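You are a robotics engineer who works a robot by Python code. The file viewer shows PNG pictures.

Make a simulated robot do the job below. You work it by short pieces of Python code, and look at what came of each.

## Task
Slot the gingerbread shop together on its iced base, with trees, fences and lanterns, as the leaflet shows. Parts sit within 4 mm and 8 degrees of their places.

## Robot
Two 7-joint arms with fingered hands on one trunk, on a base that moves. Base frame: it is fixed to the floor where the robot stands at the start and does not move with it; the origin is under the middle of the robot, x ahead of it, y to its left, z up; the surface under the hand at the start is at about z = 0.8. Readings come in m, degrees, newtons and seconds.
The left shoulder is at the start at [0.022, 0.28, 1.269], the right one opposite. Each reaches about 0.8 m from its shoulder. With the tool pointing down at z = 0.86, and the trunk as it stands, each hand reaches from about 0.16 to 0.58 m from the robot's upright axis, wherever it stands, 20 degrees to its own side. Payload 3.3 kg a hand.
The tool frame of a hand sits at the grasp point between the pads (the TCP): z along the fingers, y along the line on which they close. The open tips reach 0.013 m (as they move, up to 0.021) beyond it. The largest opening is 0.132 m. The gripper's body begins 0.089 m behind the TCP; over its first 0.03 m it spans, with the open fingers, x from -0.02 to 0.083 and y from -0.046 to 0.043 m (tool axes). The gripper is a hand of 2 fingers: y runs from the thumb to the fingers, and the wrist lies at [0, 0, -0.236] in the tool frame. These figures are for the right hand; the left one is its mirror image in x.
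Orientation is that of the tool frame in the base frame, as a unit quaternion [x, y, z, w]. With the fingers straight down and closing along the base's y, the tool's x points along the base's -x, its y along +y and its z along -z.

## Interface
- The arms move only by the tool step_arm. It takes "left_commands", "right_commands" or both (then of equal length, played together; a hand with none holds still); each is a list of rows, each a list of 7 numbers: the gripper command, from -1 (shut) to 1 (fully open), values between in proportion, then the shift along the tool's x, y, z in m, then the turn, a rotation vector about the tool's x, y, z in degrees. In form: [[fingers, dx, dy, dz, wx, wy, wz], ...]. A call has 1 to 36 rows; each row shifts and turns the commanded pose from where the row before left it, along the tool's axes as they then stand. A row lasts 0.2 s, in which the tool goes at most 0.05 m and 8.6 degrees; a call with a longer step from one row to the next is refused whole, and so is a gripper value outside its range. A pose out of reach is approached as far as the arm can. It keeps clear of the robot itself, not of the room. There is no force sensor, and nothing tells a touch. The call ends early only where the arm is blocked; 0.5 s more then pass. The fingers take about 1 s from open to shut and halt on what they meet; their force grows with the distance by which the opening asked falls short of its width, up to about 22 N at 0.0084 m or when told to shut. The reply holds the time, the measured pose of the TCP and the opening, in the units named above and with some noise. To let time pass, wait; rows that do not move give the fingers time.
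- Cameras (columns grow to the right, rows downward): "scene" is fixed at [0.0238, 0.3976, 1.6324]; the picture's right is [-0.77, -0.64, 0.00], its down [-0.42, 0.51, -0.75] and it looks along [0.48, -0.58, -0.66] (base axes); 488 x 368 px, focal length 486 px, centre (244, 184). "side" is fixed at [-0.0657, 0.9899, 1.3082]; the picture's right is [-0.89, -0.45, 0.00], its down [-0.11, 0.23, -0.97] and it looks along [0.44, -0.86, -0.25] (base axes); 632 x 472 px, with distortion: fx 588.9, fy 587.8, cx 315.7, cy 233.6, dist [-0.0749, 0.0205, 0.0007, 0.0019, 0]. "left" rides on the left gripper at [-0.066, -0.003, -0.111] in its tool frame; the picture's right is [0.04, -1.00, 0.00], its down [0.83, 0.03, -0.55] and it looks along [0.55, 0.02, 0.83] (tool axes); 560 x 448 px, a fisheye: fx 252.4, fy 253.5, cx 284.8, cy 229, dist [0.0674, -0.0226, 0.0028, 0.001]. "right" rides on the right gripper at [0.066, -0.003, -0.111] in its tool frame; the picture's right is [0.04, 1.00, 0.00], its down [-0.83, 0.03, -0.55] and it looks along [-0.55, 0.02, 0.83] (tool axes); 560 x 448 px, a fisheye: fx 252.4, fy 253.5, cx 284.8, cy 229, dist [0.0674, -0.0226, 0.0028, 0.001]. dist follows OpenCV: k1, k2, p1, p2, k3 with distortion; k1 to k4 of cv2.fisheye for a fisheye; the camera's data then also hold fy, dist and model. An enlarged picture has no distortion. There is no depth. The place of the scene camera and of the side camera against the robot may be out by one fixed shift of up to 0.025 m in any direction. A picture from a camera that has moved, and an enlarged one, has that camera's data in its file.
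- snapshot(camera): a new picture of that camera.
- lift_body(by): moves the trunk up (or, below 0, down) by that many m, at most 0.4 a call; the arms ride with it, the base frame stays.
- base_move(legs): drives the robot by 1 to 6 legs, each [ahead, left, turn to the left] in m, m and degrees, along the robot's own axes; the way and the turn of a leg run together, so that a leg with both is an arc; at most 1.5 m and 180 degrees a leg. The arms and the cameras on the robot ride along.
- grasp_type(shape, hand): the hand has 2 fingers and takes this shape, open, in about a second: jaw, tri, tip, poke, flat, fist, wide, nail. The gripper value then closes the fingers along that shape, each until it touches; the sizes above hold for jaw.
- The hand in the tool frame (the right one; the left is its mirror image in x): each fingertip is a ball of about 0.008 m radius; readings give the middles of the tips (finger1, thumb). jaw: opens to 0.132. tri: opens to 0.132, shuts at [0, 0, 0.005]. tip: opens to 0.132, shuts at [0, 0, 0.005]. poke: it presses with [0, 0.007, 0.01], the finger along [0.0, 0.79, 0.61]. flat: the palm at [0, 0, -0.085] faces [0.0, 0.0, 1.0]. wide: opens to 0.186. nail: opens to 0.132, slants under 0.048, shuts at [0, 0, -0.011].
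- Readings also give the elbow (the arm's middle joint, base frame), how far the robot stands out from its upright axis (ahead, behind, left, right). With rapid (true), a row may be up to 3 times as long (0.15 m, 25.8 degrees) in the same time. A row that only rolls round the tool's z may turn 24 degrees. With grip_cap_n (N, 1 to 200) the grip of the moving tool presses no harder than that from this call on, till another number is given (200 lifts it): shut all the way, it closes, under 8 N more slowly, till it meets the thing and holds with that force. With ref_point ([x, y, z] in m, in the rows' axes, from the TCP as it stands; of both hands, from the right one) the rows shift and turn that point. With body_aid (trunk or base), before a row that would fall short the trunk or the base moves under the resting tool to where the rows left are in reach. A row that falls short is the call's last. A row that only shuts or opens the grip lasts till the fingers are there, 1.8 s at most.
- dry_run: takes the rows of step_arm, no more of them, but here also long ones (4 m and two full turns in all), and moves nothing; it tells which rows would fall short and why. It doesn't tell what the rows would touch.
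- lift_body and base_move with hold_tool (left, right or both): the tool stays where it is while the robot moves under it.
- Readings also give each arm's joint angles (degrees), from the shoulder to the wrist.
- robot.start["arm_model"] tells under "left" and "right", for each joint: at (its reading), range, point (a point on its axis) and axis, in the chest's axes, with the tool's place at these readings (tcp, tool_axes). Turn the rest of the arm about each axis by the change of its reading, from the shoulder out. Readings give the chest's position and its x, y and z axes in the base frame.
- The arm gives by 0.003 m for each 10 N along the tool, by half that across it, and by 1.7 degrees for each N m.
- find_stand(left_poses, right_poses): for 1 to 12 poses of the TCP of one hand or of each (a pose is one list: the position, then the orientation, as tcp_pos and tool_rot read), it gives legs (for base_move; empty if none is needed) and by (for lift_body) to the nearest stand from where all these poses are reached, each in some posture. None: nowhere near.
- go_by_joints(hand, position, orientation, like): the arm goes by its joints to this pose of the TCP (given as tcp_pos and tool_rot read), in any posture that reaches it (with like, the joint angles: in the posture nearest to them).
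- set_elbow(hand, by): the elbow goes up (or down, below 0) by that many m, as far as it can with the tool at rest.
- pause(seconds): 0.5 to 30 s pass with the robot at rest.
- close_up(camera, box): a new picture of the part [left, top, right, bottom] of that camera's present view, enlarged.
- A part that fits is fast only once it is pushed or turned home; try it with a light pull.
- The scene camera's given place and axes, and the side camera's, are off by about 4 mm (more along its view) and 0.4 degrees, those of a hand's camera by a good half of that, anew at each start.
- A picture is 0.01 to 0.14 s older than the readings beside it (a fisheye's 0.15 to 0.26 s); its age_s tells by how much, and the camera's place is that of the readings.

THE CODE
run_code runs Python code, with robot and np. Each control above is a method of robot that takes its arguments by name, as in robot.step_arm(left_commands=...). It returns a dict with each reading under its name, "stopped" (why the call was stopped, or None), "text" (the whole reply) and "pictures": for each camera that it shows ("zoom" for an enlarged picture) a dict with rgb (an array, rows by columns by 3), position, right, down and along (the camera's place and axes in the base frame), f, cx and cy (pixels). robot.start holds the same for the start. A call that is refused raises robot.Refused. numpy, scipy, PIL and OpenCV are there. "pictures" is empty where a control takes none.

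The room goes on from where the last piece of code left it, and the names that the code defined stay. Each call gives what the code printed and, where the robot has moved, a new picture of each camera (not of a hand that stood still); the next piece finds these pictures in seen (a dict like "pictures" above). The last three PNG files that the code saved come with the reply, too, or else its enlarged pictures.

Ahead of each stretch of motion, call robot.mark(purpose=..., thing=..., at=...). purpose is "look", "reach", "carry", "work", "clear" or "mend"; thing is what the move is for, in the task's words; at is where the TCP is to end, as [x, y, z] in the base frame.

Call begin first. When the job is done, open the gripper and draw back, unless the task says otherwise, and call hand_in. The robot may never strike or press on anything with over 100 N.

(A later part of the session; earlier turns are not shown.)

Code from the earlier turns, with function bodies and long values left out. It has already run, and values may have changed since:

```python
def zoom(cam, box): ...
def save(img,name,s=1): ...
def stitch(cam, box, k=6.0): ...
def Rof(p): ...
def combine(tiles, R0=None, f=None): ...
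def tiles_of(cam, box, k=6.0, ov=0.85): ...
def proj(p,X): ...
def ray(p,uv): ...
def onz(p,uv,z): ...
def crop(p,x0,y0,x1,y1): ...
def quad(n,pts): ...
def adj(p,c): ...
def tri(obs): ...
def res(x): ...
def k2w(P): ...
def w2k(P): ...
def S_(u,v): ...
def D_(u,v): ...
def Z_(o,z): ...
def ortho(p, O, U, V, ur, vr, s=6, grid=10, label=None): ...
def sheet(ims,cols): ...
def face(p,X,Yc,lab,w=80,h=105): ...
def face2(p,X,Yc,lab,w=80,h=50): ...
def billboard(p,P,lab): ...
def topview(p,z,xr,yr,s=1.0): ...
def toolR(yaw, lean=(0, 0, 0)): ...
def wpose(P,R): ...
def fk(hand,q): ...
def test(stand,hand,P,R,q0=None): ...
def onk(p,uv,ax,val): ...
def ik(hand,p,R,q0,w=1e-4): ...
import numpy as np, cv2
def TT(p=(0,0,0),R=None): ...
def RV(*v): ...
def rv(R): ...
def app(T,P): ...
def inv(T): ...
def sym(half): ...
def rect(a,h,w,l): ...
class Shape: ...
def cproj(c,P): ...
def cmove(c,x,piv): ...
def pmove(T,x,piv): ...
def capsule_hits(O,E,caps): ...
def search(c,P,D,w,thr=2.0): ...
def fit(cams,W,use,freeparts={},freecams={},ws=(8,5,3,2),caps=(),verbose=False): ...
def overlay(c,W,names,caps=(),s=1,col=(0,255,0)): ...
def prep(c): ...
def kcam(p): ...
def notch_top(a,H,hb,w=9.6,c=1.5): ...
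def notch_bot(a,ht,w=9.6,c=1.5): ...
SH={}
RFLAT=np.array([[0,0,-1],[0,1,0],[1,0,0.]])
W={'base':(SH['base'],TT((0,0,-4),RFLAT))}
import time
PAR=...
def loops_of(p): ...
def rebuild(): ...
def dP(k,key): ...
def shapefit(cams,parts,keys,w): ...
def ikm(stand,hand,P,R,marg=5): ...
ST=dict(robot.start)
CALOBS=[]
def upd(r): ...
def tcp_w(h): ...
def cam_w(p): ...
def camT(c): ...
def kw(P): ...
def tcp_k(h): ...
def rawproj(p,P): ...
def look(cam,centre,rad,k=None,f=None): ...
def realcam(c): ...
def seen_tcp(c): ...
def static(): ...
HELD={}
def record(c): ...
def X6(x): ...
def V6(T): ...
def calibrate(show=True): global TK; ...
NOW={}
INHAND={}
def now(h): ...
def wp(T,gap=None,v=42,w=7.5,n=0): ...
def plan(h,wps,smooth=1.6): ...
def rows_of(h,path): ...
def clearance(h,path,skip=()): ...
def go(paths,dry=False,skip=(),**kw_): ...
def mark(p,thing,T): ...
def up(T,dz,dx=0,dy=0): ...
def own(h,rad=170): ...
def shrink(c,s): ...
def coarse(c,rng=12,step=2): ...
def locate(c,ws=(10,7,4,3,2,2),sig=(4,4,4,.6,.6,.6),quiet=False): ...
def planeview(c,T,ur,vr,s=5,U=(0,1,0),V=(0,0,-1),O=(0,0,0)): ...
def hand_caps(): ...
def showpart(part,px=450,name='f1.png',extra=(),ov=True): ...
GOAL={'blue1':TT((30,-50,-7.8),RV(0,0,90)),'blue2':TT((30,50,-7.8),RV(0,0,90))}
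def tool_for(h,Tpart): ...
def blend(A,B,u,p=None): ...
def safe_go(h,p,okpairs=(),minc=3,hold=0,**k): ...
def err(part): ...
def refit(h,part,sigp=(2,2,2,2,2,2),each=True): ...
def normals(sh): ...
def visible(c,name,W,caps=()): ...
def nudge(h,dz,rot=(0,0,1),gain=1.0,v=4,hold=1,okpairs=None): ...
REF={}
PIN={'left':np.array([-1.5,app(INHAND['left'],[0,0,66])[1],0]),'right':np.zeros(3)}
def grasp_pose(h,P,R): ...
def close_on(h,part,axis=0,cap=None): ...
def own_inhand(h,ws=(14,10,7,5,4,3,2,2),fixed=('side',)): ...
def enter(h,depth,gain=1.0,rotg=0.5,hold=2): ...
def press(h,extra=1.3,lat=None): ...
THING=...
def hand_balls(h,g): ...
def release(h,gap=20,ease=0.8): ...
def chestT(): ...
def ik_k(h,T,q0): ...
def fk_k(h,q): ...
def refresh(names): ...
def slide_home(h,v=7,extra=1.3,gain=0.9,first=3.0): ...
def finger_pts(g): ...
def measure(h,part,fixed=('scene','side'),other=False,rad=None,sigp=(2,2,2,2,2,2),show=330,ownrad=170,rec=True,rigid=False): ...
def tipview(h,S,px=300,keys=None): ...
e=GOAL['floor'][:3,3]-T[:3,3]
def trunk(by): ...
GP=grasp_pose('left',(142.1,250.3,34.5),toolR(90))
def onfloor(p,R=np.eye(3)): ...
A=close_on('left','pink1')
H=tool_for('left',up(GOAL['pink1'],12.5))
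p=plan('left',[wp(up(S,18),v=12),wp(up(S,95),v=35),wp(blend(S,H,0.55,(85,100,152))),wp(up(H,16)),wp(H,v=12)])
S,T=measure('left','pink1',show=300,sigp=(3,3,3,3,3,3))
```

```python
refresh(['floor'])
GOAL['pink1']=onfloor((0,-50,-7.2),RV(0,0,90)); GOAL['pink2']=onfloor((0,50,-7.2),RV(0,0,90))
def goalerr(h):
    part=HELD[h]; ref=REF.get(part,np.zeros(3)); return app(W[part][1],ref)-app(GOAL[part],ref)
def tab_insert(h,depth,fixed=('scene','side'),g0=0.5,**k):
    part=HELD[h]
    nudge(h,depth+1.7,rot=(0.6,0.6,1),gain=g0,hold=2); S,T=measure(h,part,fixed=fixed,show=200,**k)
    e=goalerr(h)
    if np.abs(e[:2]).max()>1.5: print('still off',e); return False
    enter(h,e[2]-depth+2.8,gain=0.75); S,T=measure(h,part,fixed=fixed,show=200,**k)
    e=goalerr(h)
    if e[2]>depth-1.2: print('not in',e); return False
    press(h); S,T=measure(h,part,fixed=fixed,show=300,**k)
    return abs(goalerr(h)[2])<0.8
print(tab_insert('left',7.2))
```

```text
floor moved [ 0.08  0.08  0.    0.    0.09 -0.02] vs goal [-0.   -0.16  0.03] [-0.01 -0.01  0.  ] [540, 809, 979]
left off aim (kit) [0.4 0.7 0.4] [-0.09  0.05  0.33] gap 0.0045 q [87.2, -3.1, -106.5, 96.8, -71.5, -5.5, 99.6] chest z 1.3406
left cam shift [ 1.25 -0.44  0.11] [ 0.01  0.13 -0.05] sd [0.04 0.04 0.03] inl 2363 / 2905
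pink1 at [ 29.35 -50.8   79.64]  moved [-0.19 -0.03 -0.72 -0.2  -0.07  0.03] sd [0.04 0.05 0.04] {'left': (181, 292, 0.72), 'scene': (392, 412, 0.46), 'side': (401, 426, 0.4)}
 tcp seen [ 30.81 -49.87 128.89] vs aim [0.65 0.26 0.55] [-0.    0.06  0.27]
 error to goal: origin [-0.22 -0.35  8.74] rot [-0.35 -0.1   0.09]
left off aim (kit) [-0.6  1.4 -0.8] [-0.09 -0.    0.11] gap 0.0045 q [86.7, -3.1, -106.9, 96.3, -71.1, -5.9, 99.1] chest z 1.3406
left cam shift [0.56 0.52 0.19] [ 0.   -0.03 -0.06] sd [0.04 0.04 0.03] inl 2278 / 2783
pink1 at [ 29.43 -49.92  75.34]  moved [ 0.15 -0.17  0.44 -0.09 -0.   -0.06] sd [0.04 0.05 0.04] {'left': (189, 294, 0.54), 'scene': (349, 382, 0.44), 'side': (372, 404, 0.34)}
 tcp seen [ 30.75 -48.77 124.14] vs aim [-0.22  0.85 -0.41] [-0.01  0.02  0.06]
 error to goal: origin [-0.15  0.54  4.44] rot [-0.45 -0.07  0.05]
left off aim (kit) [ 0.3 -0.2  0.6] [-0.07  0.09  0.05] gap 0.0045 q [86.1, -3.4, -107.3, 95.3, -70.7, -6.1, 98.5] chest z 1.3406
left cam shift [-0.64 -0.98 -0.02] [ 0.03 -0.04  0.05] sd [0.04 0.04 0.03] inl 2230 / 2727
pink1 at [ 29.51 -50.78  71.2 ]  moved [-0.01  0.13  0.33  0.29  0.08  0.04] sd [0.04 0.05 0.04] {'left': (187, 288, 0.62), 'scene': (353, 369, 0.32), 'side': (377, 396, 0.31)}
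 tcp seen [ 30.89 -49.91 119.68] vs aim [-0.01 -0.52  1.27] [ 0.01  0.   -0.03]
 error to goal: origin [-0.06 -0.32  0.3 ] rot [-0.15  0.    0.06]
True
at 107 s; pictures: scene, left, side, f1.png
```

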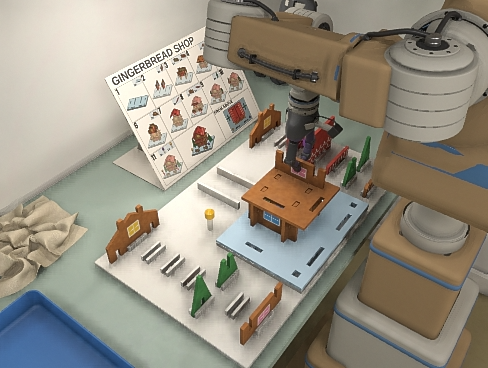

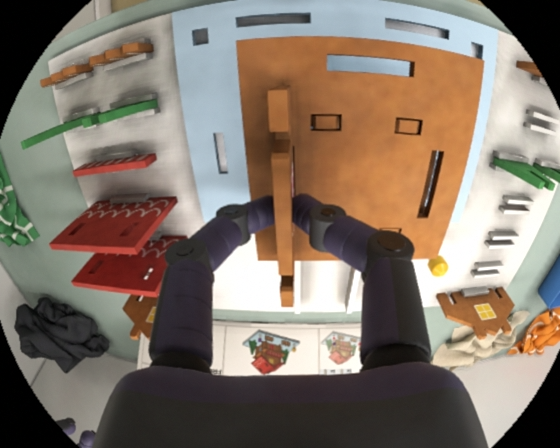

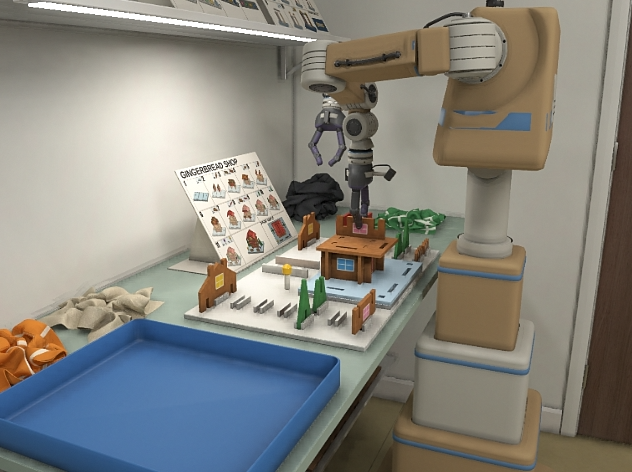

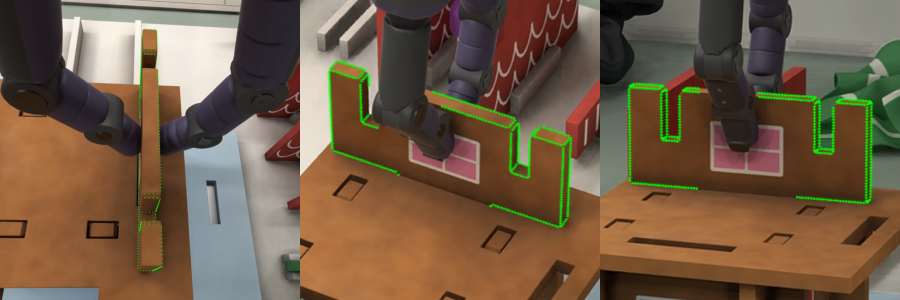

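```python
A=release('left',gap=21)
GP=grasp_pose('left',(-82.05,250.2,34.5),toolR(90))
p=plan('left',[wp(up(A,34),v=20),wp(blend(A,GP,0.45,(0,90,135))),wp(blend(A,GP,0.85,(-50,210,90))),wp(up(GP,36)),wp(GP,v=14)])
mark('reach',THING['pink2'],GP)
r=safe_go('left',p,hold=1,minc=2)
S,T=measure('left','pink2',show=200); print(np.round(app(S,PIN['left']),2),ST['left_fingertips'])
```

```text
left off aim (kit) [ 0.5 -1.5 -2.2] [-0.09 -0.03  0.08] gap 0.023 q [86.0, -3.4, -107.4, 95.3, -70.6, -6.3, 98.5] chest z 1.3406
19 rows; near {('hand', 'pink1'): (5.4, 1), ('hand', 'pink2'): (5.2, 16)}
left off aim (kit) [ 0.7  0.1 -0.5] [-0.14 -0.18  0.11] gap 0.0228 q [71.8, 56.9, -123.7, 127.5, -52.6, -36.5, -28.9] chest z 1.3371
left cam shift [-1.97  1.64  0.04] [ 0.12 -0.1   0.05] sd [0.11 0.08 0.1 ] inl 484 / 802
pink2 at [-82.11 250.34 -17.28]  moved [-0.24  0.21  0.23 -0.04 -0.38  0.01] sd [0.05 0.06 0.06] {'left': (154, 284, 0.74), 'scene': (223, 280, 0.72), 'side': (281, 335, 0.3)}
 tcp seen [-83.25 250.44  33.77] vs aim [-0.2   1.74 -0.73] [-0.05 -0.21  0.25]
[-82.25 251.95  33.77] [[0.0002, 0.0188, 0.0052], [0.0004, -0.0195, 0.0037]]
at 113 s; pictures: scene, left, side, f1.png
```

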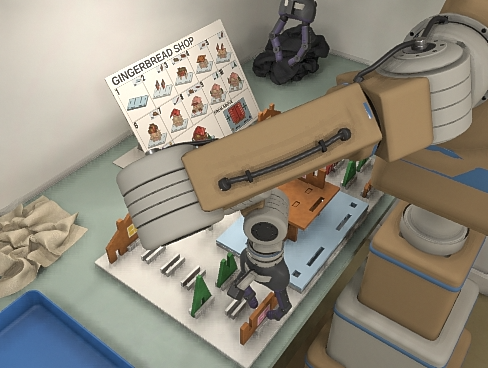

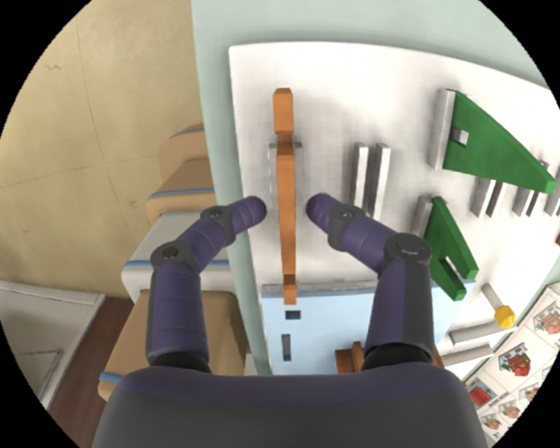

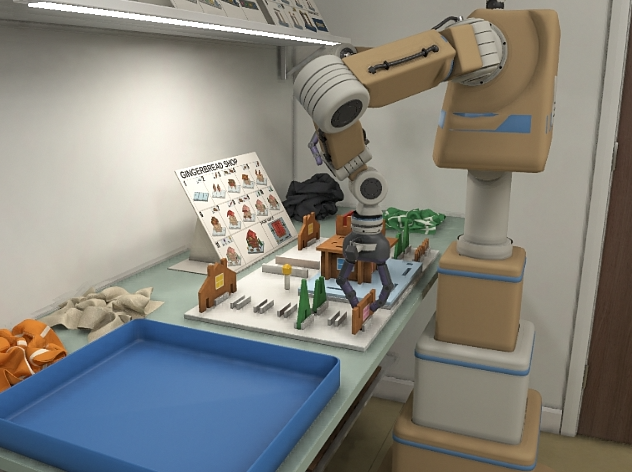

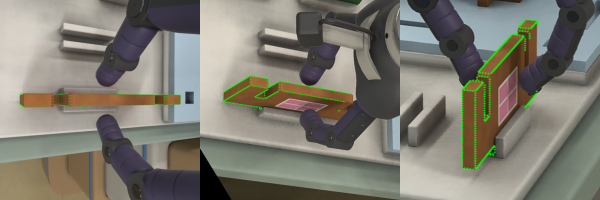

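```python
A=close_on('left','pink2')
S,T=measure('left','pink2',show=200)
H=tool_for('left',up(GOAL['pink2'],12.5))
p=plan('left',[wp(up(S,20),v=12),wp(blend(S,H,0.1,(-50,235,95)),v=35),wp(blend(S,H,0.5,(-10,165,148))),wp(up(H,18)),wp(H,v=12)])
mark('carry',THING['pink2'],tool_for('left',GOAL['pink2']))
r=safe_go('left',p,hold=2)
S,T=measure('left','pink2',show=300,sigp=(3,3,3,3,3,3)); refresh(['floor','pink1'])
GOAL['pink2']=onfloor((0,50,-7.0),RV(0,0,90))
if np.abs(goalerr('left')[:2]).max()<3.5: print(tab_insert('left',7.0))
```

```text
left off aim (kit) [ 1.2 -1.2 -0. ] [-0.09  0.02 -0.15] gap 0.013 q [71.8, 56.9, -123.7, 127.5, -52.6, -36.5, -28.9] chest z 1.3371
left cam shift [-1.3  -0.41 -0.16] [ 0.11 -0.09  0.04] sd [0.11 0.08 0.1 ] inl 468 / 797
pink2 at [-81.85 250.2  -16.81]  moved [ 0.33  1.52  0.74 -0.24  1.59  0.04] sd [0.05 0.06 0.06] {'left': (175, 287, 0.44), 'scene': (215, 277, 0.63), 'side': (275, 330, 0.32)}
 tcp seen [-82.7  248.9   33.48] vs aim [ 0.72 -1.54 -0.28] [-0.    0.01  0.02]
20 rows; near {('part', 'h_pink2'): (-3.6, 0), ('part', 'board'): (2.4, 0), ('part', 'floor'): (5.4, 19)}
left off aim (kit) [-0.8 -1.5 -0.7] [ 0.1  0.3 -0.2] gap 0.0132 q [92.6, 9.8, -112.7, 110.9, -69.7, -5.0, 99.8] chest z 1.3415
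left cam shift [-1.15 -1.   -0.18] [ 0.06  0.1  -0.01] sd [0.04 0.04 0.03] inl 2008 / 2338
pink2 at [29.17 47.71 82.  ]  moved [ 0.68 -0.22 -0.81  0.59 -0.07  0.15] sd [0.04 0.06 0.04] {'left': (203, 286, 0.55), 'scene': (299, 402, 0.59), 'side': (409, 437, 0.39)}
 tcp seen [ 30.22  45.62 133.06] vs aim [-0.53 -2.   -0.6 ] [ 0.1   0.29 -0.18]
 error to goal: origin [-0.05 -1.84 11.1 ] rot [ 0.69  0.22 -0.03]
  floor moved [0.06 0.06 0.02 0.12 0.   0.06] vs goal [ 0.06 -0.09  0.05] [ 0.11 -0.01  0.07] [425, 648, 664]
  pink1 moved [-0.02 -0.02  0.   -0.06 -0.01  0.01] vs goal [-0.08 -0.37  0.3 ] [-0.2  -0.    0.08] [233, 259, 236]
left off aim (kit) [-1.4  1.9  0. ] [ 0.2   0.08 -0.06] gap 0.0132 q [92.3, 10.0, -112.9, 111.0, -69.6, -5.4, 99.7] chest z 1.3415
left cam shift [ 0.78 -0.41  0.43] [-0.01 -0.02 -0.  ] sd [0.04 0.04 0.03] inl 1941 / 2287
pink2 at [28.33 49.69 80.06]  moved [-0.76 -0.1   0.27 -0.17  0.07 -0.1 ] sd [0.04 0.06 0.04] {'left': (147, 286, 0.65), 'scene': (335, 402, 0.43), 'side': (401, 437, 0.49)}
 tcp seen [ 30.16  47.8  130.85] vs aim [-0.04  1.04 -0.01] [ 0.2   0.05 -0.05]
 error to goal: origin [-0.9   0.08  8.96] rot [ 0.51  0.27 -0.2 ]
left off aim (kit) [-2.4  0.3 -0.4] [ 0.01  0.02 -0.11] gap 0.0132 q [91.6, 9.9, -113.2, 110.3, -69.2, -5.9, 99.1] chest z 1.3415
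left cam shift [0.8  0.22 0.19] [-0.03  0.02 -0.09] sd [0.03 0.05 0.03] inl 1860 / 2165
pink2 at [28.67 49.65 75.67]  moved [ 0.15 -0.4   0.37 -0.75  0.    0.12] sd [0.04 0.07 0.04] {'left': (172, 286, 0.56), 'scene': (322, 374, 0.44), 'side': (373, 406, 0.46)}
 tcp seen [ 30.39  48.54 126.09] vs aim [-0.45  0.8   0.  ] [-0.02  0.04 -0.11]
 error to goal: origin [-0.56  0.03  4.57] rot [-0.26  0.32 -0.09]
left off aim (kit) [ 0.1 -1.4  0.8] [ 0.02 -0.01  0.  ] gap 0.0127 q [91.0, 9.7, -113.6, 109.4, -68.9, -6.4, 98.4] chest z 1.3415
left cam shift [-0.63 -0.19  0.19] [ 0.03 -0.17  0.02] sd [0.03 0.04 0.03] inl 1760 / 2136
pink2 at [29.44 49.42 71.1 ]  moved [ 0.34  0.34  0.28  0.38 -0.38 -0.07] sd [0.04 0.06 0.04] {'left': (201, 286, 0.42), 'scene': (333, 364, 0.35), 'side': (378, 398, 0.35)}
 tcp seen [ 30.59  47.76 121.24] vs aim [-0.01 -0.61  1.02] [ 0.04 -0.04 -0.02]
 error to goal: origin [ 0.21 -0.19  0.  ] rot [ 0.15 -0.1  -0.19]
True
at 122 s; pictures: scene, left, side, f1.png
```

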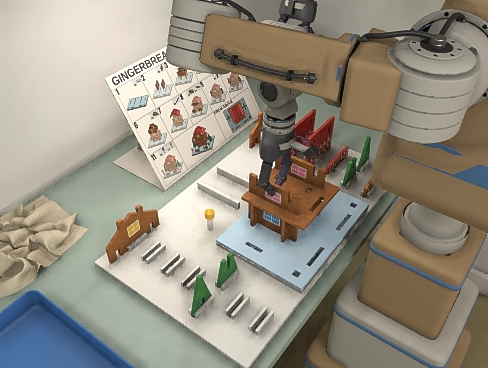

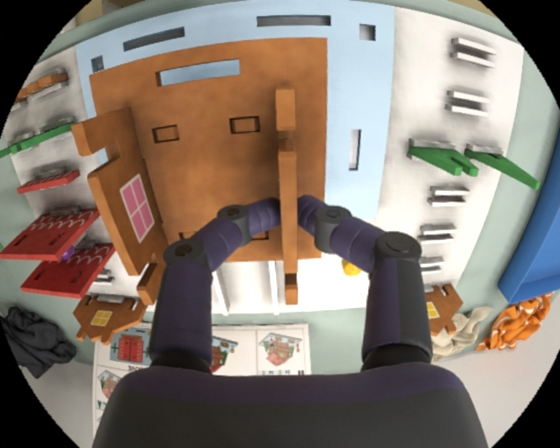

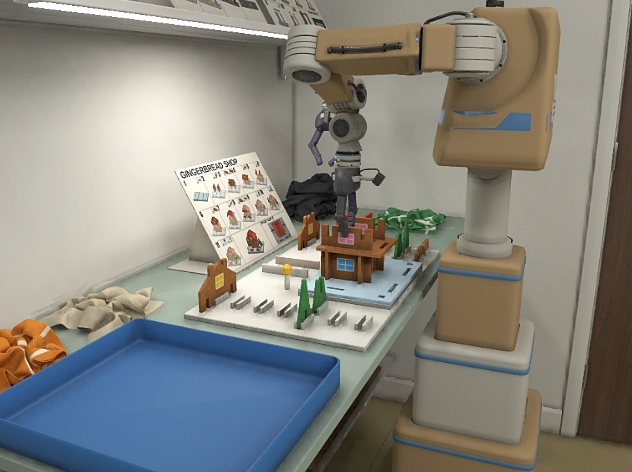

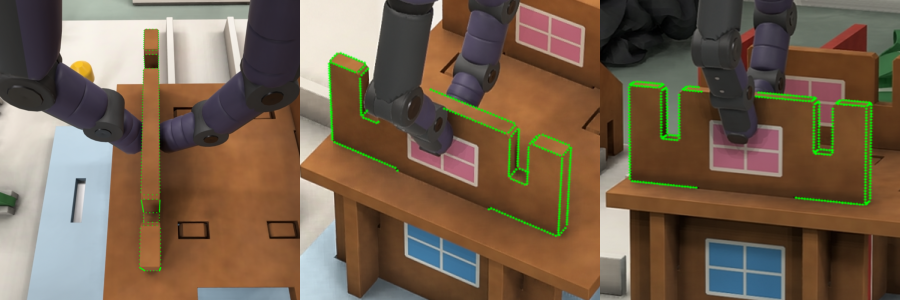

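```python
A=release('left',gap=21)
GL=grasp_pose('left',(254.25,250.3,63),toolR(90))
GR=grasp_pose('right',(254.3,-250.1,63),toolR(90,(20,0,0)))
p=plan('left',[wp(up(A,34),v=20),wp(blend(A,GL,0.6,(150,170,200))),wp(up(GL,140,-20))])
mark('reach',THING['gableL'],GL)
r=safe_go('left',p,minc=2)
trunk(-0.105)
pl=plan('left',[wp(GL,v=14)]); pl=plan('left',[wp(up(GL,25),v=20),wp(GL,v=14)])
NOW['right']=tcp_k('right')
pr=plan('right',[wp(up(GR,36),v=25,gap=20),wp(GR,v=14)])
print(clearance('left',pl),clearance('right',pr))
n=max(len(pl),len(pr))+1; pl+=[pl[-1]]*(n-len(pl)); pr+=[pr[-1]]*(n-len(pr))
d=robot.dry_run(left_commands=rows_of('left',pl),right_commands=rows_of('right',pr)); print(d['text'])
assert 'fall short' not in d['text']
mark('reach','the two gables',GR)
r=go({'left':pl,'right':pr})
S,T=measure('right','gableR',show=200); print(np.round(app(S,PIN['right']),2),ST['right_fingertips'])
```

```text
left off aim (kit) [ 0.2  0.7 -3.3] [-0.01  0.02  0.03] gap 0.0208 q [90.9, 9.7, -113.7, 109.3, -68.8, -6.5, 98.3] chest z 1.3415
16 rows; near {('hand', 'pink2'): (4.8, 0)}
left off aim (kit) [-1.   0.6 -1. ] [-0.06 -0.11 -0.13] gap 0.0209 q [105.2, 22.1, -131.5, 61.2, -63.8, 28.7, -49.3] chest z 1.3369
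left moved [   1.1   -0.8 -104.6] off aim [ 0.1 -0.2 -0.6]
right moved [  -1.5   -0.  -105.4] off aim [ 0.  -0.1 -0.2]
chest [0.1737, -0.3554, 1.2333] [0.0211, 0.0016, 0.9998]
{('hand', 'gableL'): (4.6, 2)} {('hand', 'gableR'): (5.2, 5)}
every row is in reach
left fingertips at the last pose, as now bent (base frame): [[0.645, 0.006, 0.883], [0.682, 0.009, 0.883]]
right fingertips at the last pose, as now bent (base frame): [[0.679, -0.488, 0.885], [0.714, -0.486, 0.886]]
left off aim (kit) [ 0.2  1.4 -0.7] [-0.06 -0.11 -0.04] gap 0.0209 q [95.1, 16.2, -123.7, 40.2, -70.3, 26.9, -62.5] chest z 1.2311
right off aim (kit) [0.8 1.2 0.4] [-0.01 -0.15  0.24] gap 0.0219 q [88.9, 11.9, -103.3, 40.6, -68.2, 26.0, -57.1] chest z 1.2311
right cam shift [ 3.82 -3.24  0.94] [-0.28 -0.13  0.19] sd [0.1  0.05 0.1 ] inl 601 / 854
gableR at [ 256.5  -255.13  -19.  ]  moved [ 2.24 -4.95 -1.48 -0.    0.13  0.12] sd [0.05 0.14 0.06] {'right': (130, 270, 0.74), 'scene': (24, 393, 1.36), 'side': (382, 411, 0.3)}
 tcp seen [ 257.33 -251.13   64.89] vs aim [ 3.63 -1.97  1.55] [-0.21 -0.37  0.45]
[ 257.94 -252.06   64.56] [[0.0003, 0.017, 0.0049], [0.0001, -0.0185, 0.0039]]
at 133 s; pictures: scene, right, left, side, f1.png
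```

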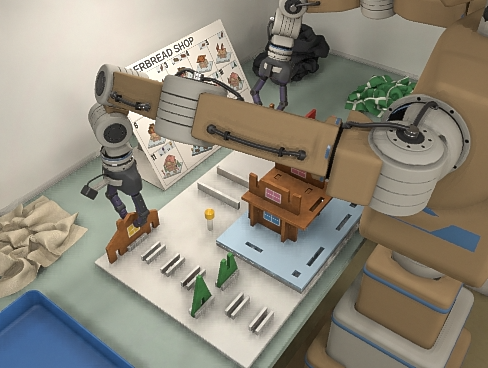

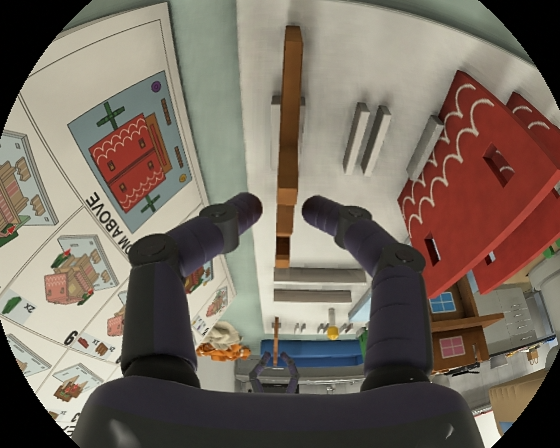

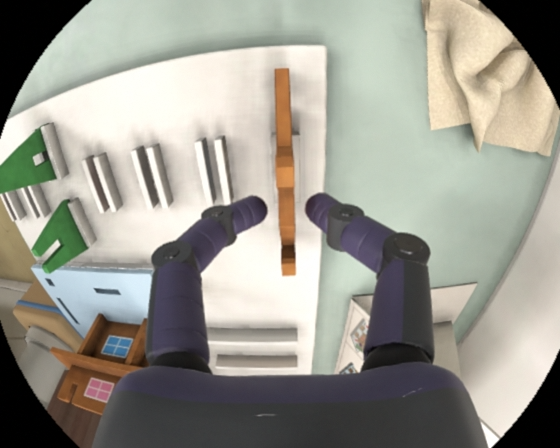

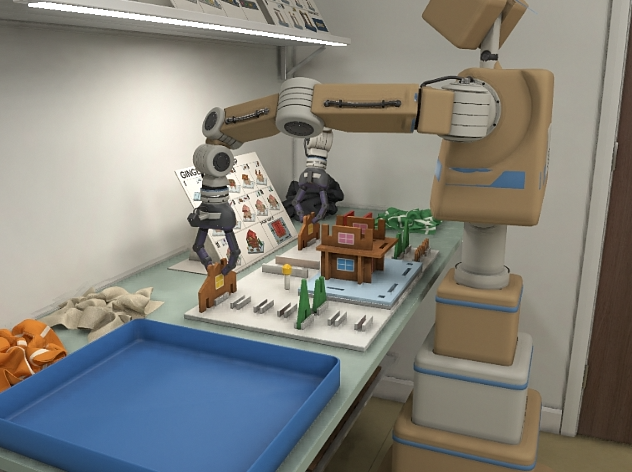

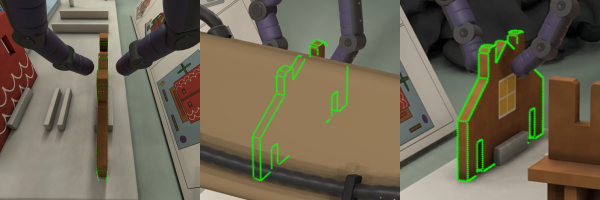

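```python
CALOBS.pop(); calibrate(False)
W['gableR']=(SH['gable'],TT((254.3,-250.13,-17.55)))
NOW['right']=GR
c,S=own('right'); NOW['right']=S; print('pinch',np.round(app(S,PIN['right']),2))
A=close_on('right','gableR')
S,T=measure('right','gableR',fixed=('side',),show=300,rigid=True,sigp=(1.5,1,1,1,3,1))
```

```text
right cam shift [ 1.22 -1.32 -0.5 ] [-0.17 -0.09 -0.08] sd [0.03 0.04 0.05] inl 892 / 1055
EH [-1.19 -0.95 -2.03 -0.11  0.05 -0.15] [ 1.09 -1.38  5.07  0.07  0.   -0.04] TK [-1.24 -2.79  0.64  0.03 -0.03  0.08] last res [-0.96 -1.1  -0.69  0.16 -0.1  -0.02]
seen tcp [ 255.15 -249.11   63.6 ] vs aim [1.45 0.05 0.25] [-0.1  -0.32  0.2 ]
pinch [ 255.75 -250.05   63.26]
right off aim (kit) [-0.8  2.  -0.7] [0.09 0.17 0.04] gap 0.0094 q [88.8, 12.6, -102.6, 41.9, -68.2, 25.1, -56.6] chest z 1.2311
gableR at [ 254.46 -250.01  -16.95] rigid moved [ 0.67 -0.8   1.79  0.4  -0.48  0.1 ] sd [0.3  0.68 0.2 ] {'right': (220, 266, 0.28), 'side': (381, 399, 0.24)}
 tcp seen [ 253.07 -248.42   63.98] vs aim [-0.62  0.69  0.38] [0.17 0.1  0.09]
at 134 s; pictures: scene, right, side, f1.png
```

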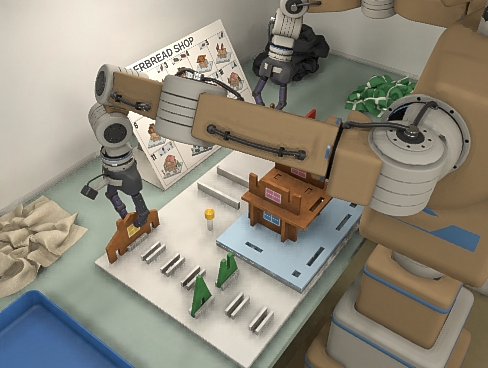

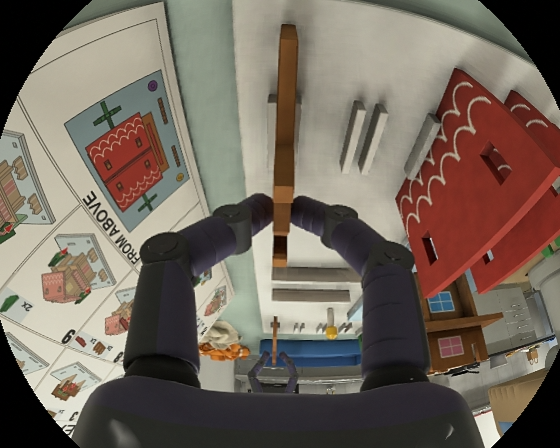

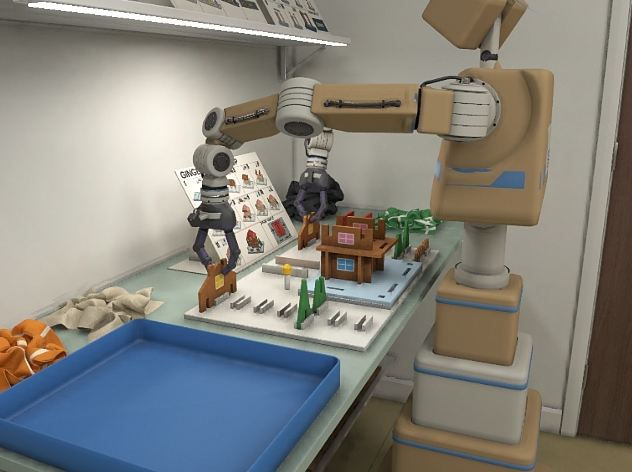

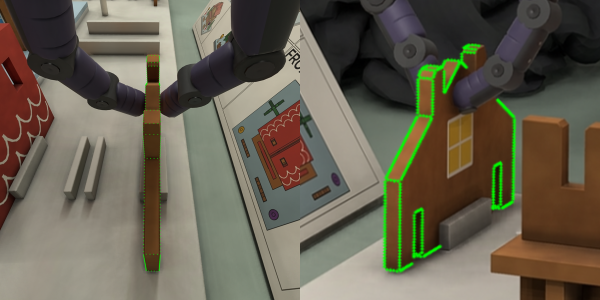

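```python
def gable_goal(s):
    a=app(W['pink1'][1],[0,-40*s,40]); b=app(W['pink2'][1],[0,-40*s,40]); m=(a+b)/2
    return TT((m[0],m[1],78.2),RV(0,0,-np.degrees(np.arctan2(b[0]-a[0],b[1]-a[1]))))
GOAL['gableR']=gable_goal(1); print(V6(GOAL['gableR'])); REF['gableR']=REF['gableL']=np.array([0,0,12.])
H=tool_for('right',up(GOAL['gableR'],56))
p=plan('right',[wp(up(S,20),v=12),wp(up(S,60,-8),v=30),wp(blend(S,H,0.5,(175,-110,205))),wp(up(H,14,10,-8)),wp(H,v=12)])
mark('carry',THING['gableR'],tool_for('right',GOAL['gableR']))
r=safe_go('right',p,hold=2)
S,T=measure('right','gableR',show=350,sigp=(3,3,3,3,3,3)); refresh(['pink1','pink2'])
GOAL['gableR']=gable_goal(1); err('gableR')
```

```text
[69.4319 -0.5577 78.2     0.      0.      0.0742]
16 rows; near {('part', 'h_gableR'): (-3.6, 0), ('part', 'board'): (1.9, 0), ('part', 'pink2'): (8.2, 15), ('part', 'pink1'): (8.1, 15)}
right off aim (kit) [ 0.7  1.1 -0.1] [-0.22  0.28 -0.09] gap 0.0092 q [108.3, -6.1, -88.6, 85.9, -70.5, 15.6, 8.0] chest z 1.2319
right cam shift [-1.08  1.36 -0.7 ] [ 0.01  0.04 -0.11] sd [0.09 0.08 0.08] inl 1273 / 1684
gableR at [ 69.47   0.74 133.88]  moved [ 0.39  0.15  0.95  0.46 -0.16 -0.1 ] sd [0.03 0.07 0.05] {'right': (160, 266, 0.68), 'scene': (162, 440, 0.5), 'side': (332, 421, 0.48)}
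 tcp seen [ 68.43   2.76 213.84] vs aim [-0.3   1.02 -1.28] [-0.17  0.12 -0.2 ]
 error to goal: origin [ 0.04  1.3  55.68] rot [ 0.29 -0.04 -0.3 ]
  pink1 moved [ 0.05 -0.04  0.09  0.19 -0.01 -0.05] vs goal [-0.02 -0.32  0.39] [-0.02 -0.02  0.03] [197, 133, 321]
  pink2 moved [-0.05  0.2   0.07 -0.02  0.04 -0.08] vs goal [0.13 0.   0.07] [ 0.13 -0.06 -0.27] [278, 318, 399]
 error to goal: origin [ 0.04  1.28 55.68] rot [ 0.29 -0.04 -0.36]
at 138 s; pictures: scene, right, side, f1.png
```

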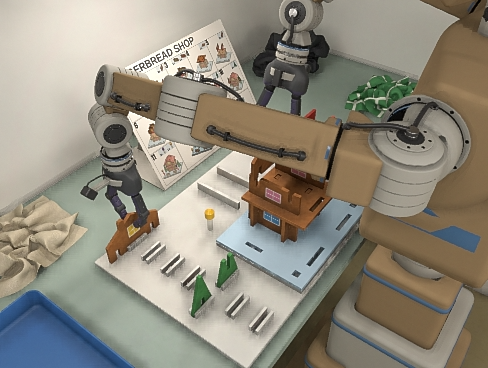

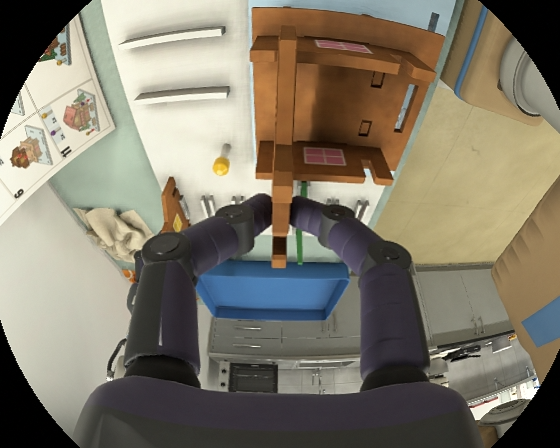

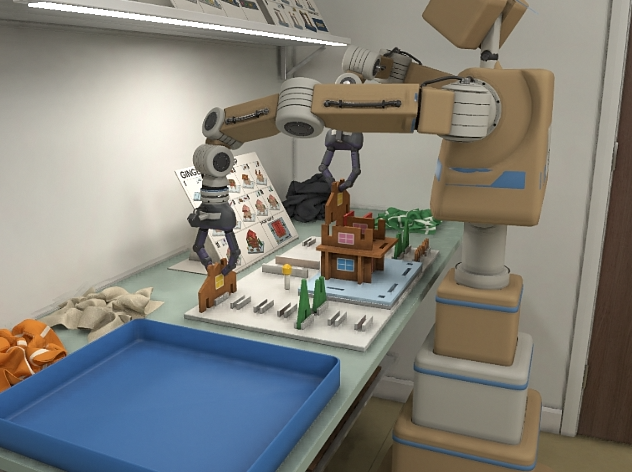

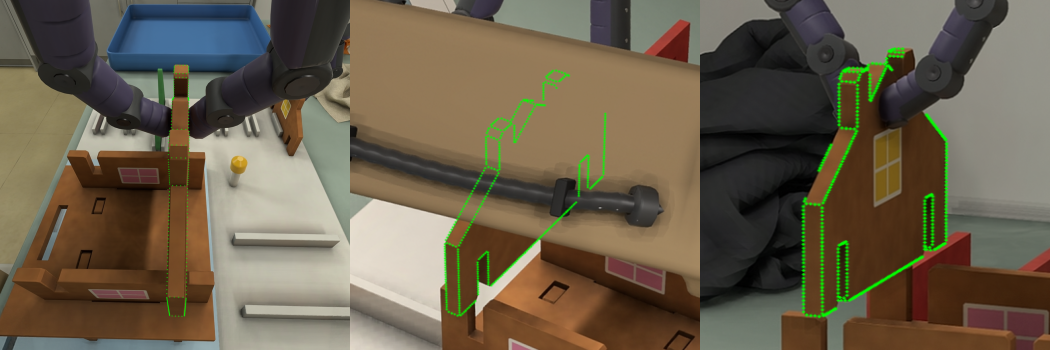

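```python
def lap_insert(h,dz,gain=0.6,**k):
    part=HELD[h]; nudge(h,dz,rot=(1,1,1),gain=gain,v=10,hold=2); S,T=measure(h,part,show=200,**k)
    e=goalerr(h)
    if np.abs(e[:2]).max()>1.6: print('off',e); return False
    slide_home(h,gain=0.7); S,T=measure(h,part,show=300,**k); return abs(goalerr(h)[2])<0.8
print(lap_insert('right',27.5)); refresh(['pink1','pink2','floor'])
```

```text
right off aim (kit) [ 1.8 -0.6 -0.5] [ 0.12  0.13 -0.1 ] gap 0.0092 q [104.6, -5.9, -90.8, 87.1, -68.6, 12.0, 7.7] chest z 1.2319
right cam shift [0.08 1.21 0.38] [-0.04 -0.   -0.08] sd [0.07 0.05 0.06] inl 1366 / 1764
gableR at [ 69.8   -0.18 105.38]  moved [-0.23  0.26 -0.75 -0.05  0.14  0.09] sd [0.03 0.08 0.05] {'right': (225, 266, 0.32), 'scene': (190, 394, 0.51), 'side': (294, 313, 0.36)}
 tcp seen [ 69.15   1.64 186.1 ] vs aim [ 0.71 -0.59  0.44] [ 0.15  0.   -0.23]
 error to goal: origin [ 0.37  0.36 27.18] rot [ 0.22  0.13 -0.28]
right off aim (kit) [0.4 0.4 0.6] [0.12 0.12 0.12] gap 0.0093 q [102.4, -6.1, -94.4, 87.6, -65.0, 9.8, 7.7] chest z 1.2314
right cam shift [-0.89  1.66  0.64] [-0.04 -0.04 -0.03] sd [0.06 0.04 0.05] inl 1307 / 1797
gableR at [69.89 -0.12 78.37]  moved [ 0.08 -0.23  0.66 -0.27 -0.3   0.03] sd [0.04 0.07 0.05] {'right': (237, 266, 0.34), 'scene': (186, 347, 0.51), 'side': (252, 276, 0.45)}
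 tcp seen [ 68.89   2.03 158.43] vs aim [0.02 0.61 0.81] [ 0.08 -0.02  0.02]
 error to goal: origin [0.45 0.41 0.17] rot [ 0.03 -0.18 -0.23]
True
  pink1 moved [ 0.06  0.09 -0.07  0.17  0.05  0.09] vs goal [ 0.02 -0.15  0.31] [0.15 0.04 0.12] [208, 82, 268]
  pink2 moved [-0.    0.01  0.03 -0.2   0.    0.01] vs goal [ 0.13 -0.09  0.1 ] [-0.07 -0.06 -0.25] [150, 359, 361]
  floor moved [ 0.06 -0.11 -0.08 -0.01  0.13 -0.14] vs goal [ 0.12 -0.23 -0.06] [ 0.1   0.12 -0.07] [568, 527, 407]
at 141 s; pictures: scene, right, side, f1.png
```

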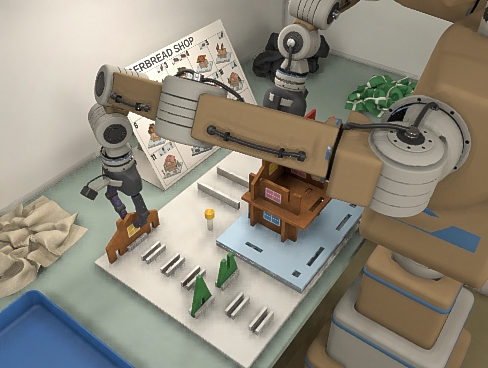

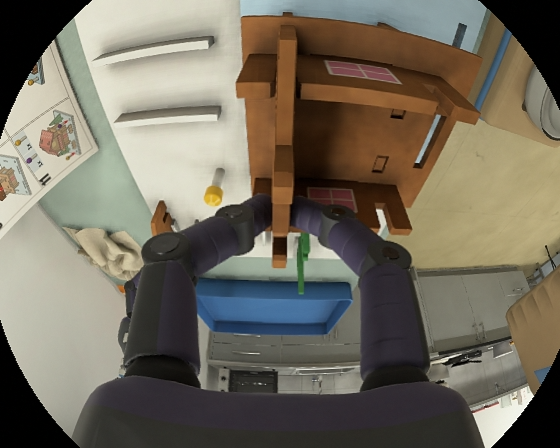

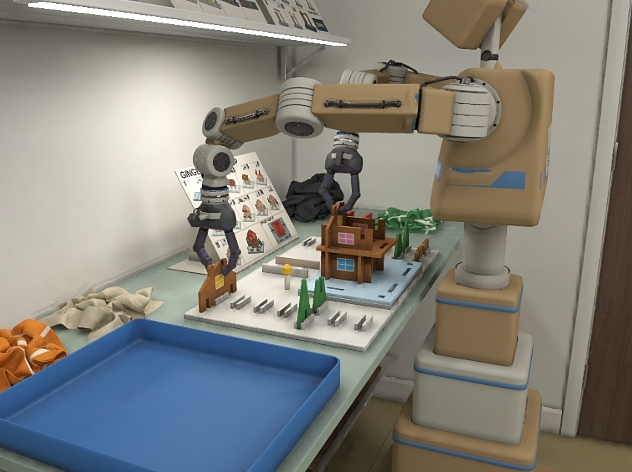

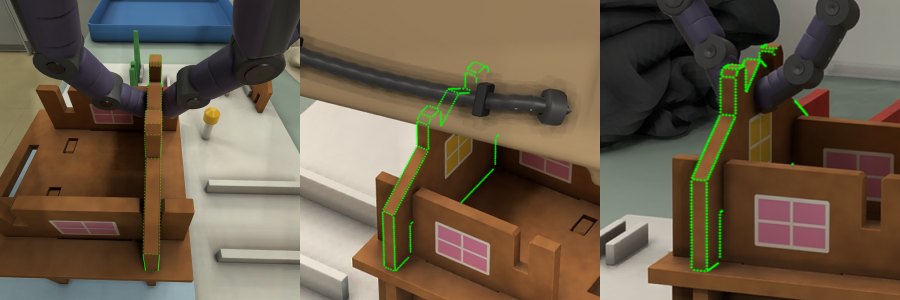

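```python
TH=np.degrees(np.arctan2(PAR['gA']-PAR['gE'],PAR['wW'])); print(TH)
def roof_goal(side,apex,out=0.7):
    # side +1: left (+Y). The face that looks at the robot in the rack (-x local) ends on top.
    c_,s_=np.cos(np.radians(TH)),np.sin(np.radians(TH)); zl=np.array([0,-side*c_,s_]); n=np.array([0,side*s_,c_])
    R=np.c_[-n,np.cross(zl,-n),zl]; return TT(np.array(apex)-(PAR['rH']+out)*zl+4*n,R)
apex=[29.6,-0.4,78.3+PAR['gA']]
GOAL['roof1']=roof_goal(1,apex); GOAL['roof2']=roof_goal(-1,apex)
GOAL['rail']=onfloor((-75,0,-7.0)); GOAL['fence1']=TT((-88,62,-7.6)); GOAL['fence2']=TT((-88,-62,-7.6))
GOAL['treeAR']=TT((30,-118,-7.8),RV(0,0,90)); GOAL['treeAL']=TT((30,118,-7.8),RV(0,0,-90)); GOAL['treeBR']=TT((30,-118,0.3)); GOAL['treeBL']=TT((30,118,0.3))
def lg(P,R): return TT(P,R)@TT((0,0,-5))   # ball centre at P (part frame)
GRASP={'roof1':('right',lg((0,0,48.6),RV(0,-42,0)@toolR(180))),'roof2':('right',lg((0,0,48.6),RV(0,-45,0)@toolR(0))),
 'fence1':('right',lg((0,20,27),toolR(90,(-12,0,0)))),'fence2':('right',lg((0,-20,27),toolR(90,(14,0,0)))),'rail':('right',lg((0,0,23),RV(0,-20,0)@toolR(0))),
 'treeAR':('right',lg((0,0,58),RV(0,-10,0)@toolR(0))),'treeAL':('left',lg((0,0,58),RV(0,-10,0)@toolR(180))),'treeBR':('right',lg((0,0,76),toolR(90,(10,0,0)))),'treeBL':('left',lg((0,0,76),toolR(90,(-10,0,0))))}
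tests=[]
for n,(h,g) in GRASP.items():
    for lab,T_ in(('pick',W[n][1]@g),('lift',up(W[n][1]@g,70 if 'roof' in n else 35)),('hover',up(GOAL[n]@g,70 if 'treeB' in n else 30)),('put',GOAL[n]@g)): tests.append((n+' '+lab,h,T_[:3,3],T_[:3,:3]))
tests+=[('yl pick','left',np.array([150,119,32]),toolR(90,(-20,0,0))),('yl put','left',np.array([-80,125,42]),toolR(90,(-20,0,0))),('pu pick','right',np.array([115,-233,32]),toolR(90,(10,0,0))),('pu put','right',np.array([-80,-125,42]),toolR(90,(10,0,0)))]
t0=time.time()
for st in [(-340,40,1.231,0),(-340,100,1.231,0),(-370,100,1.231,0),(-340,140,1.231,0),(-340,60,1.231,15),(-350,100,1.27,0),(-380,60,1.231,15)]:
    es=[(t[0],round(ikm(st,*t[1:])[1])) for t in tests]; print(st,[e for e in es if e[1]>0])
print(time.time()-t0)
save(np.zeros((8,8,3),np.uint8),'f1.png')
```

```text
31.811574620428782
(-340, 40, 1.231, 0) [('fence1 hover', 55), ('fence1 put', 56)]
(-340, 100, 1.231, 0) [('fence1 hover', 16), ('fence1 put', 18)]
(-370, 100, 1.231, 0) [('fence1 hover', 14), ('fence1 put', 16)]
(-340, 140, 1.231, 0) [('rail hover', 7)]
(-340, 60, 1.231, 15) [('roof1 lift', 32), ('fence1 pick', 10), ('fence1 lift', 28), ('fence2 hover', 34), ('fence2 put', 19), ('rail lift', 6), ('rail hover', 7), ('treeAR pick', 27), ('treeAR lift', 42), ('yl pick', 33), ('pu put', 30)]
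(-350, 100, 1.27, 0) [('fence1 hover', 17), ('fence1 put', 18)]
(-380, 60, 1.231, 15) [('roof1 lift', 1), ('fence1 lift', 2), ('fence2 hover', 7), ('treeAR lift', 11), ('treeAL hover', 5), ('treeAL put', 7), ('treeBR lift', 1), ('treeBL hover', 3), ('treeBL put', 5), ('yl pick', 59), ('pu put', 2)]
17.808146953582764
at 141 s; pictures: f1.png
```

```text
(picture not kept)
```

```python
BM=np.array([-82,208,0.])
GRF=W['roof1'][1]@GRASP['roof1'][1]
WAIT=TT(-BM)@up(GRF,97)
A=release('right',gap=20)
p=plan('right',[wp(up(A,36),v=20),wp(blend(A,WAIT,0.45,(135,-220,185)),gap=70),wp(WAIT,gap=132)])
mark('clear',THING['gableR'],WAIT)
r=safe_go('right',p,minc=2)
c,S=own('left'); NOW['left']=S; print('pinch',np.round(app(S,PIN['left']),2))
mark('reach',THING['gableL'],GL)
A=close_on('left','gableL')
S,T=measure('left','gableL',show=200,rigid=True,sigp=(1.5,1,1,1,3,1))
GOAL['gableL']=gable_goal(-1); print(V6(GOAL['gableL']))
H=tool_for('left',up(GOAL['gableL'],56))
p=plan('left',[wp(up(S,20),v=12),wp(up(S,55,-10),v=30),wp(blend(S,H,0.6,(60,175,200))),wp(blend(S,H,0.9,(-10,90,225))),wp(up(H,10,0,10)),wp(H,v=12)])
mark('carry',THING['gableL'],tool_for('left',GOAL['gableL']))
r=safe_go('left',p,hold=2)
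S,T=measure('left','gableL',show=300,sigp=(3,3,3,3,3,3)); refresh(['pink1','pink2','gableR'])
GOAL['gableL']=gable_goal(-1); err('gableL')
```

```text
right off aim (kit) [ 0.1 -0.1 -1.5] [-0.04  0.08 -0.08] gap 0.0189 q [102.4, -6.2, -94.4, 87.7, -65.1, 9.7, 7.7] chest z 1.2314
18 rows; near {('hand', 'gableR'): (4.9, 0)}
right off aim (kit) [2.3 1.6 1.9] [-0.06 -0.22  0.47] gap 0.1315 q [111.0, 72.9, -125.0, 130.7, -44.7, -38.6, -137.0] chest z 1.232
left cam shift [ 0.23 -0.09 -0.2 ] [ 0.1   0.08 -0.1 ] sd [0.1  0.13 0.13] inl 311 / 408
EH [-1.24 -0.79 -2.22 -0.1   0.06 -0.17] [ 1.24 -0.93  5.26  0.08  0.   -0.03] TK [-1.26 -2.75  0.39  0.02 -0.04  0.06] last res [ 0.2  -0.06  0.2   0.09 -0.12  0.04]
seen tcp [252.16 248.22  63.06] vs aim [-1.09 -0.58  0.06] [ 0.07 -0.1  -0.04]
pinch [253.16 249.72  63.06]
left off aim (kit) [ 0.5  0.8 -0.4] [-0.13 -0.02 -0.02] gap 0.008 q [94.5, 15.3, -124.9, 38.2, -69.8, 28.3, -63.1] chest z 1.232
gableL at [254.29 250.25 -16.86] rigid moved [-0.61 -2.17  0.89 -0.48 -0.42 -0.07] sd [0.07 0.08 0.07] {'left': (185, 224, 0.28), 'scene': (389, 437, 0.4), 'side': (340, 410, 0.41)}
 tcp seen [253.45 249.2   62.59] vs aim [ 0.26  0.97 -0.47] [-0.07 -0.04 -0.01]
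[-10.53    -0.6846  78.2      0.       0.       0.1697]
18 rows; near {('part', 'h_gableL'): (-3.6, 0), ('part', 'board'): (1.9, 0), ('part', 'pink2'): (8.0, 15), ('part', 'pink1'): (8.2, 17)}
left off aim (kit) [1.  1.7 0. ] [-0.31 -0.22 -0.15] gap 0.0079 q [126.9, 6.4, -99.1, 123.0, -65.4, 27.2, 29.5] chest z 1.2326
left cam shift [-0.12 -1.91  0.24] [ 0.01 -0.17 -0.05] sd [0.1  0.06 0.06] inl 2005 / 2464
gableL at [-10.5   -0.66 135.27]  moved [ 0.19  0.07  0.42 -0.11  0.19 -0.02] sd [0.03 0.07 0.05] {'left': (130, 224, 0.91), 'scene': (367, 446, 0.39), 'side': (396, 432, 0.42)}
 tcp seen [-10.86  -1.89 214.29] vs aim [-0.16  0.54  0.65] [-0.36 -0.1  -0.14]
 error to goal: origin [ 0.03  0.03 57.07] rot [-0.47  0.09 -0.16]
  pink1 moved [-0.03 -0.16 -0.01 -0.61 -0.11 -0.07] vs goal [ 0.04 -0.61  0.31] [-0.47 -0.08  0.05] [41, 227, 232]
  pink2 moved [ 0.05 -0.15 -0.06 -0.24 -0.02  0.06] vs goal [ 0.19 -0.35  0.04] [-0.3  -0.08 -0.2 ] [178, 322, 348]
  gableR moved [ 0.18  0.11  0.1  -0.02  0.11  0.16] vs goal [0.55 0.51 0.27] [ 0.01 -0.07 -0.07] [189, 373, 302]
 error to goal: origin [ 0.04  0.09 57.07] rot [-0.47  0.09 -0.1 ]
at 154 s; pictures: scene, right, left, side, f1.png
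```

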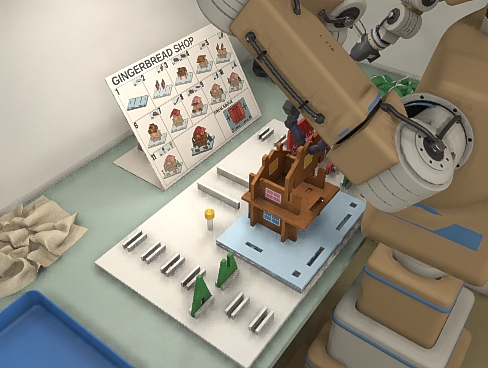

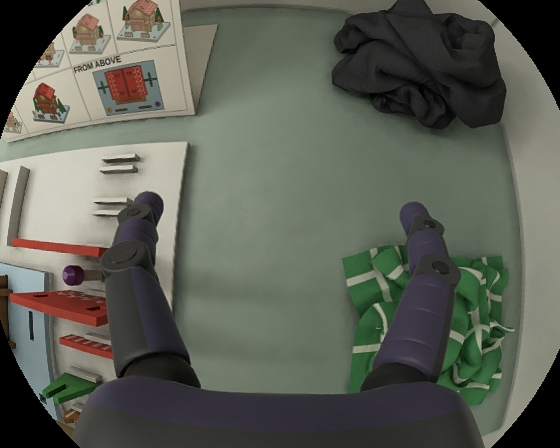

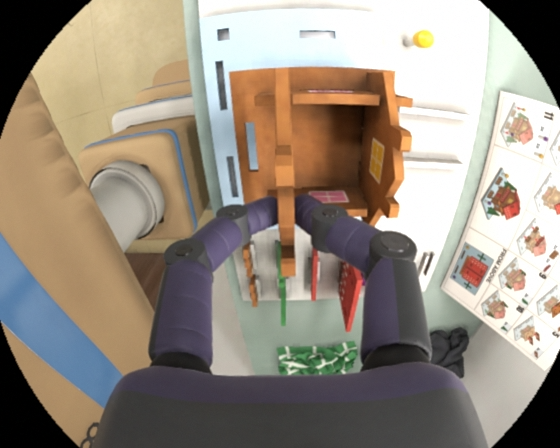

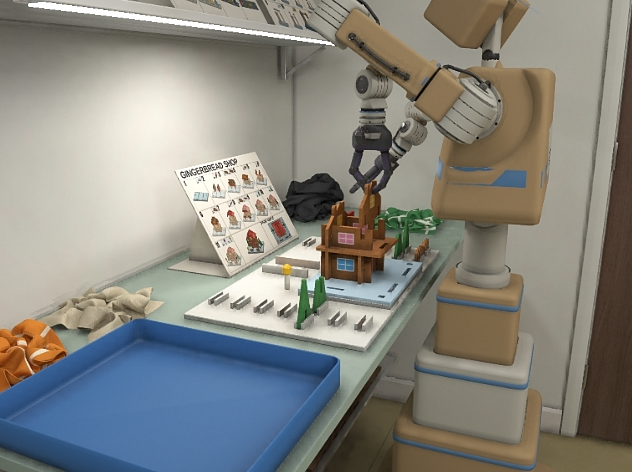

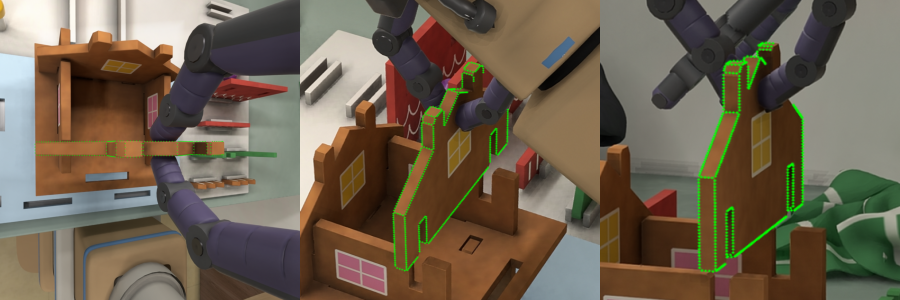

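```python
GOAL['gableL']=TT((-10.45,-0.4,78.3))
ok=lap_insert('left',27.5); print(ok); refresh(['pink1','pink2','gableR','floor'])
```

```text
left off aim (kit) [-0.3  0.2 -0. ] [-0.14  0.17 -0.08] gap 0.0079 q [123.7, 4.5, -102.9, 123.8, -63.1, 21.7, 30.5] chest z 1.2345
left cam shift [ 0.82 -0.52  0.01] [ 0.03  0.14 -0.08] sd [0.09 0.05 0.05] inl 1890 / 2306
gableL at [-10.71  -1.24 105.46]  moved [ 0.   -0.17 -0.19 -0.01 -0.01  0.02] sd [0.03 0.07 0.05] {'left': (164, 224, 0.49), 'scene': (339, 396, 0.41), 'side': (330, 354, 0.41)}
 tcp seen [-10.98  -2.41 184.67] vs aim [-0.08 -0.29 -0.14] [-0.19  0.13 -0.02]
 error to goal: origin [-0.26 -0.84 27.16] rot [-0.39  0.15 -0.  ]
left off aim (kit) [-0.8  1.3  0.9] [ 0.45 -0.37  0.2 ] gap 0.0079 q [119.9, 2.7, -105.6, 123.8, -62.8, 16.6, 30.9] chest z 1.2345
left cam shift [ 0.05 -0.59  0.05] [ 0.08  0.03 -0.  ] sd [0.07 0.04 0.04] inl 1842 / 2301
gableL at [-10.52   0.14  78.65]  moved [-0.05 -0.11  0.28 -0.06  0.11 -0.02] sd [0.04 0.07 0.06] {'left': (194, 224, 0.31), 'scene': (304, 367, 0.49), 'side': (290, 323, 0.47)}
 tcp seen [-11.12  -1.39 157.57] vs aim [-0.3   0.49  1.35] [ 0.37 -0.34  0.06]
 error to goal: origin [-0.07  0.54  0.35] rot [-0.08 -0.08  0.03]
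True
  pink1 moved [ 0.11 -0.02 -0.03 -0.07  0.1  -0.43] vs goal [ 0.1  -0.66  0.28] [-0.54  0.02 -0.38] [59, 125, 185]
  pink2 moved [-0.05  0.08  0.04  0.06  0.02 -0.16] vs goal [ 0.13 -0.24  0.08] [-0.24 -0.06 -0.35] [149, 297, 300]
  gableR moved [-0.01 -0.06  0.01 -0.04  0.03 -0.02] vs goal [0.52 0.42 0.28] [-0.03 -0.04 -0.09] [163, 330, 301]
  floor moved [ 0.    0.08  0.03 -0.02 -0.06  0.05] vs goal [ 0.12 -0.14 -0.02] [ 0.08  0.06 -0.03] [350, 590, 534]
at 157 s; pictures: scene, left, side, f1.png
```

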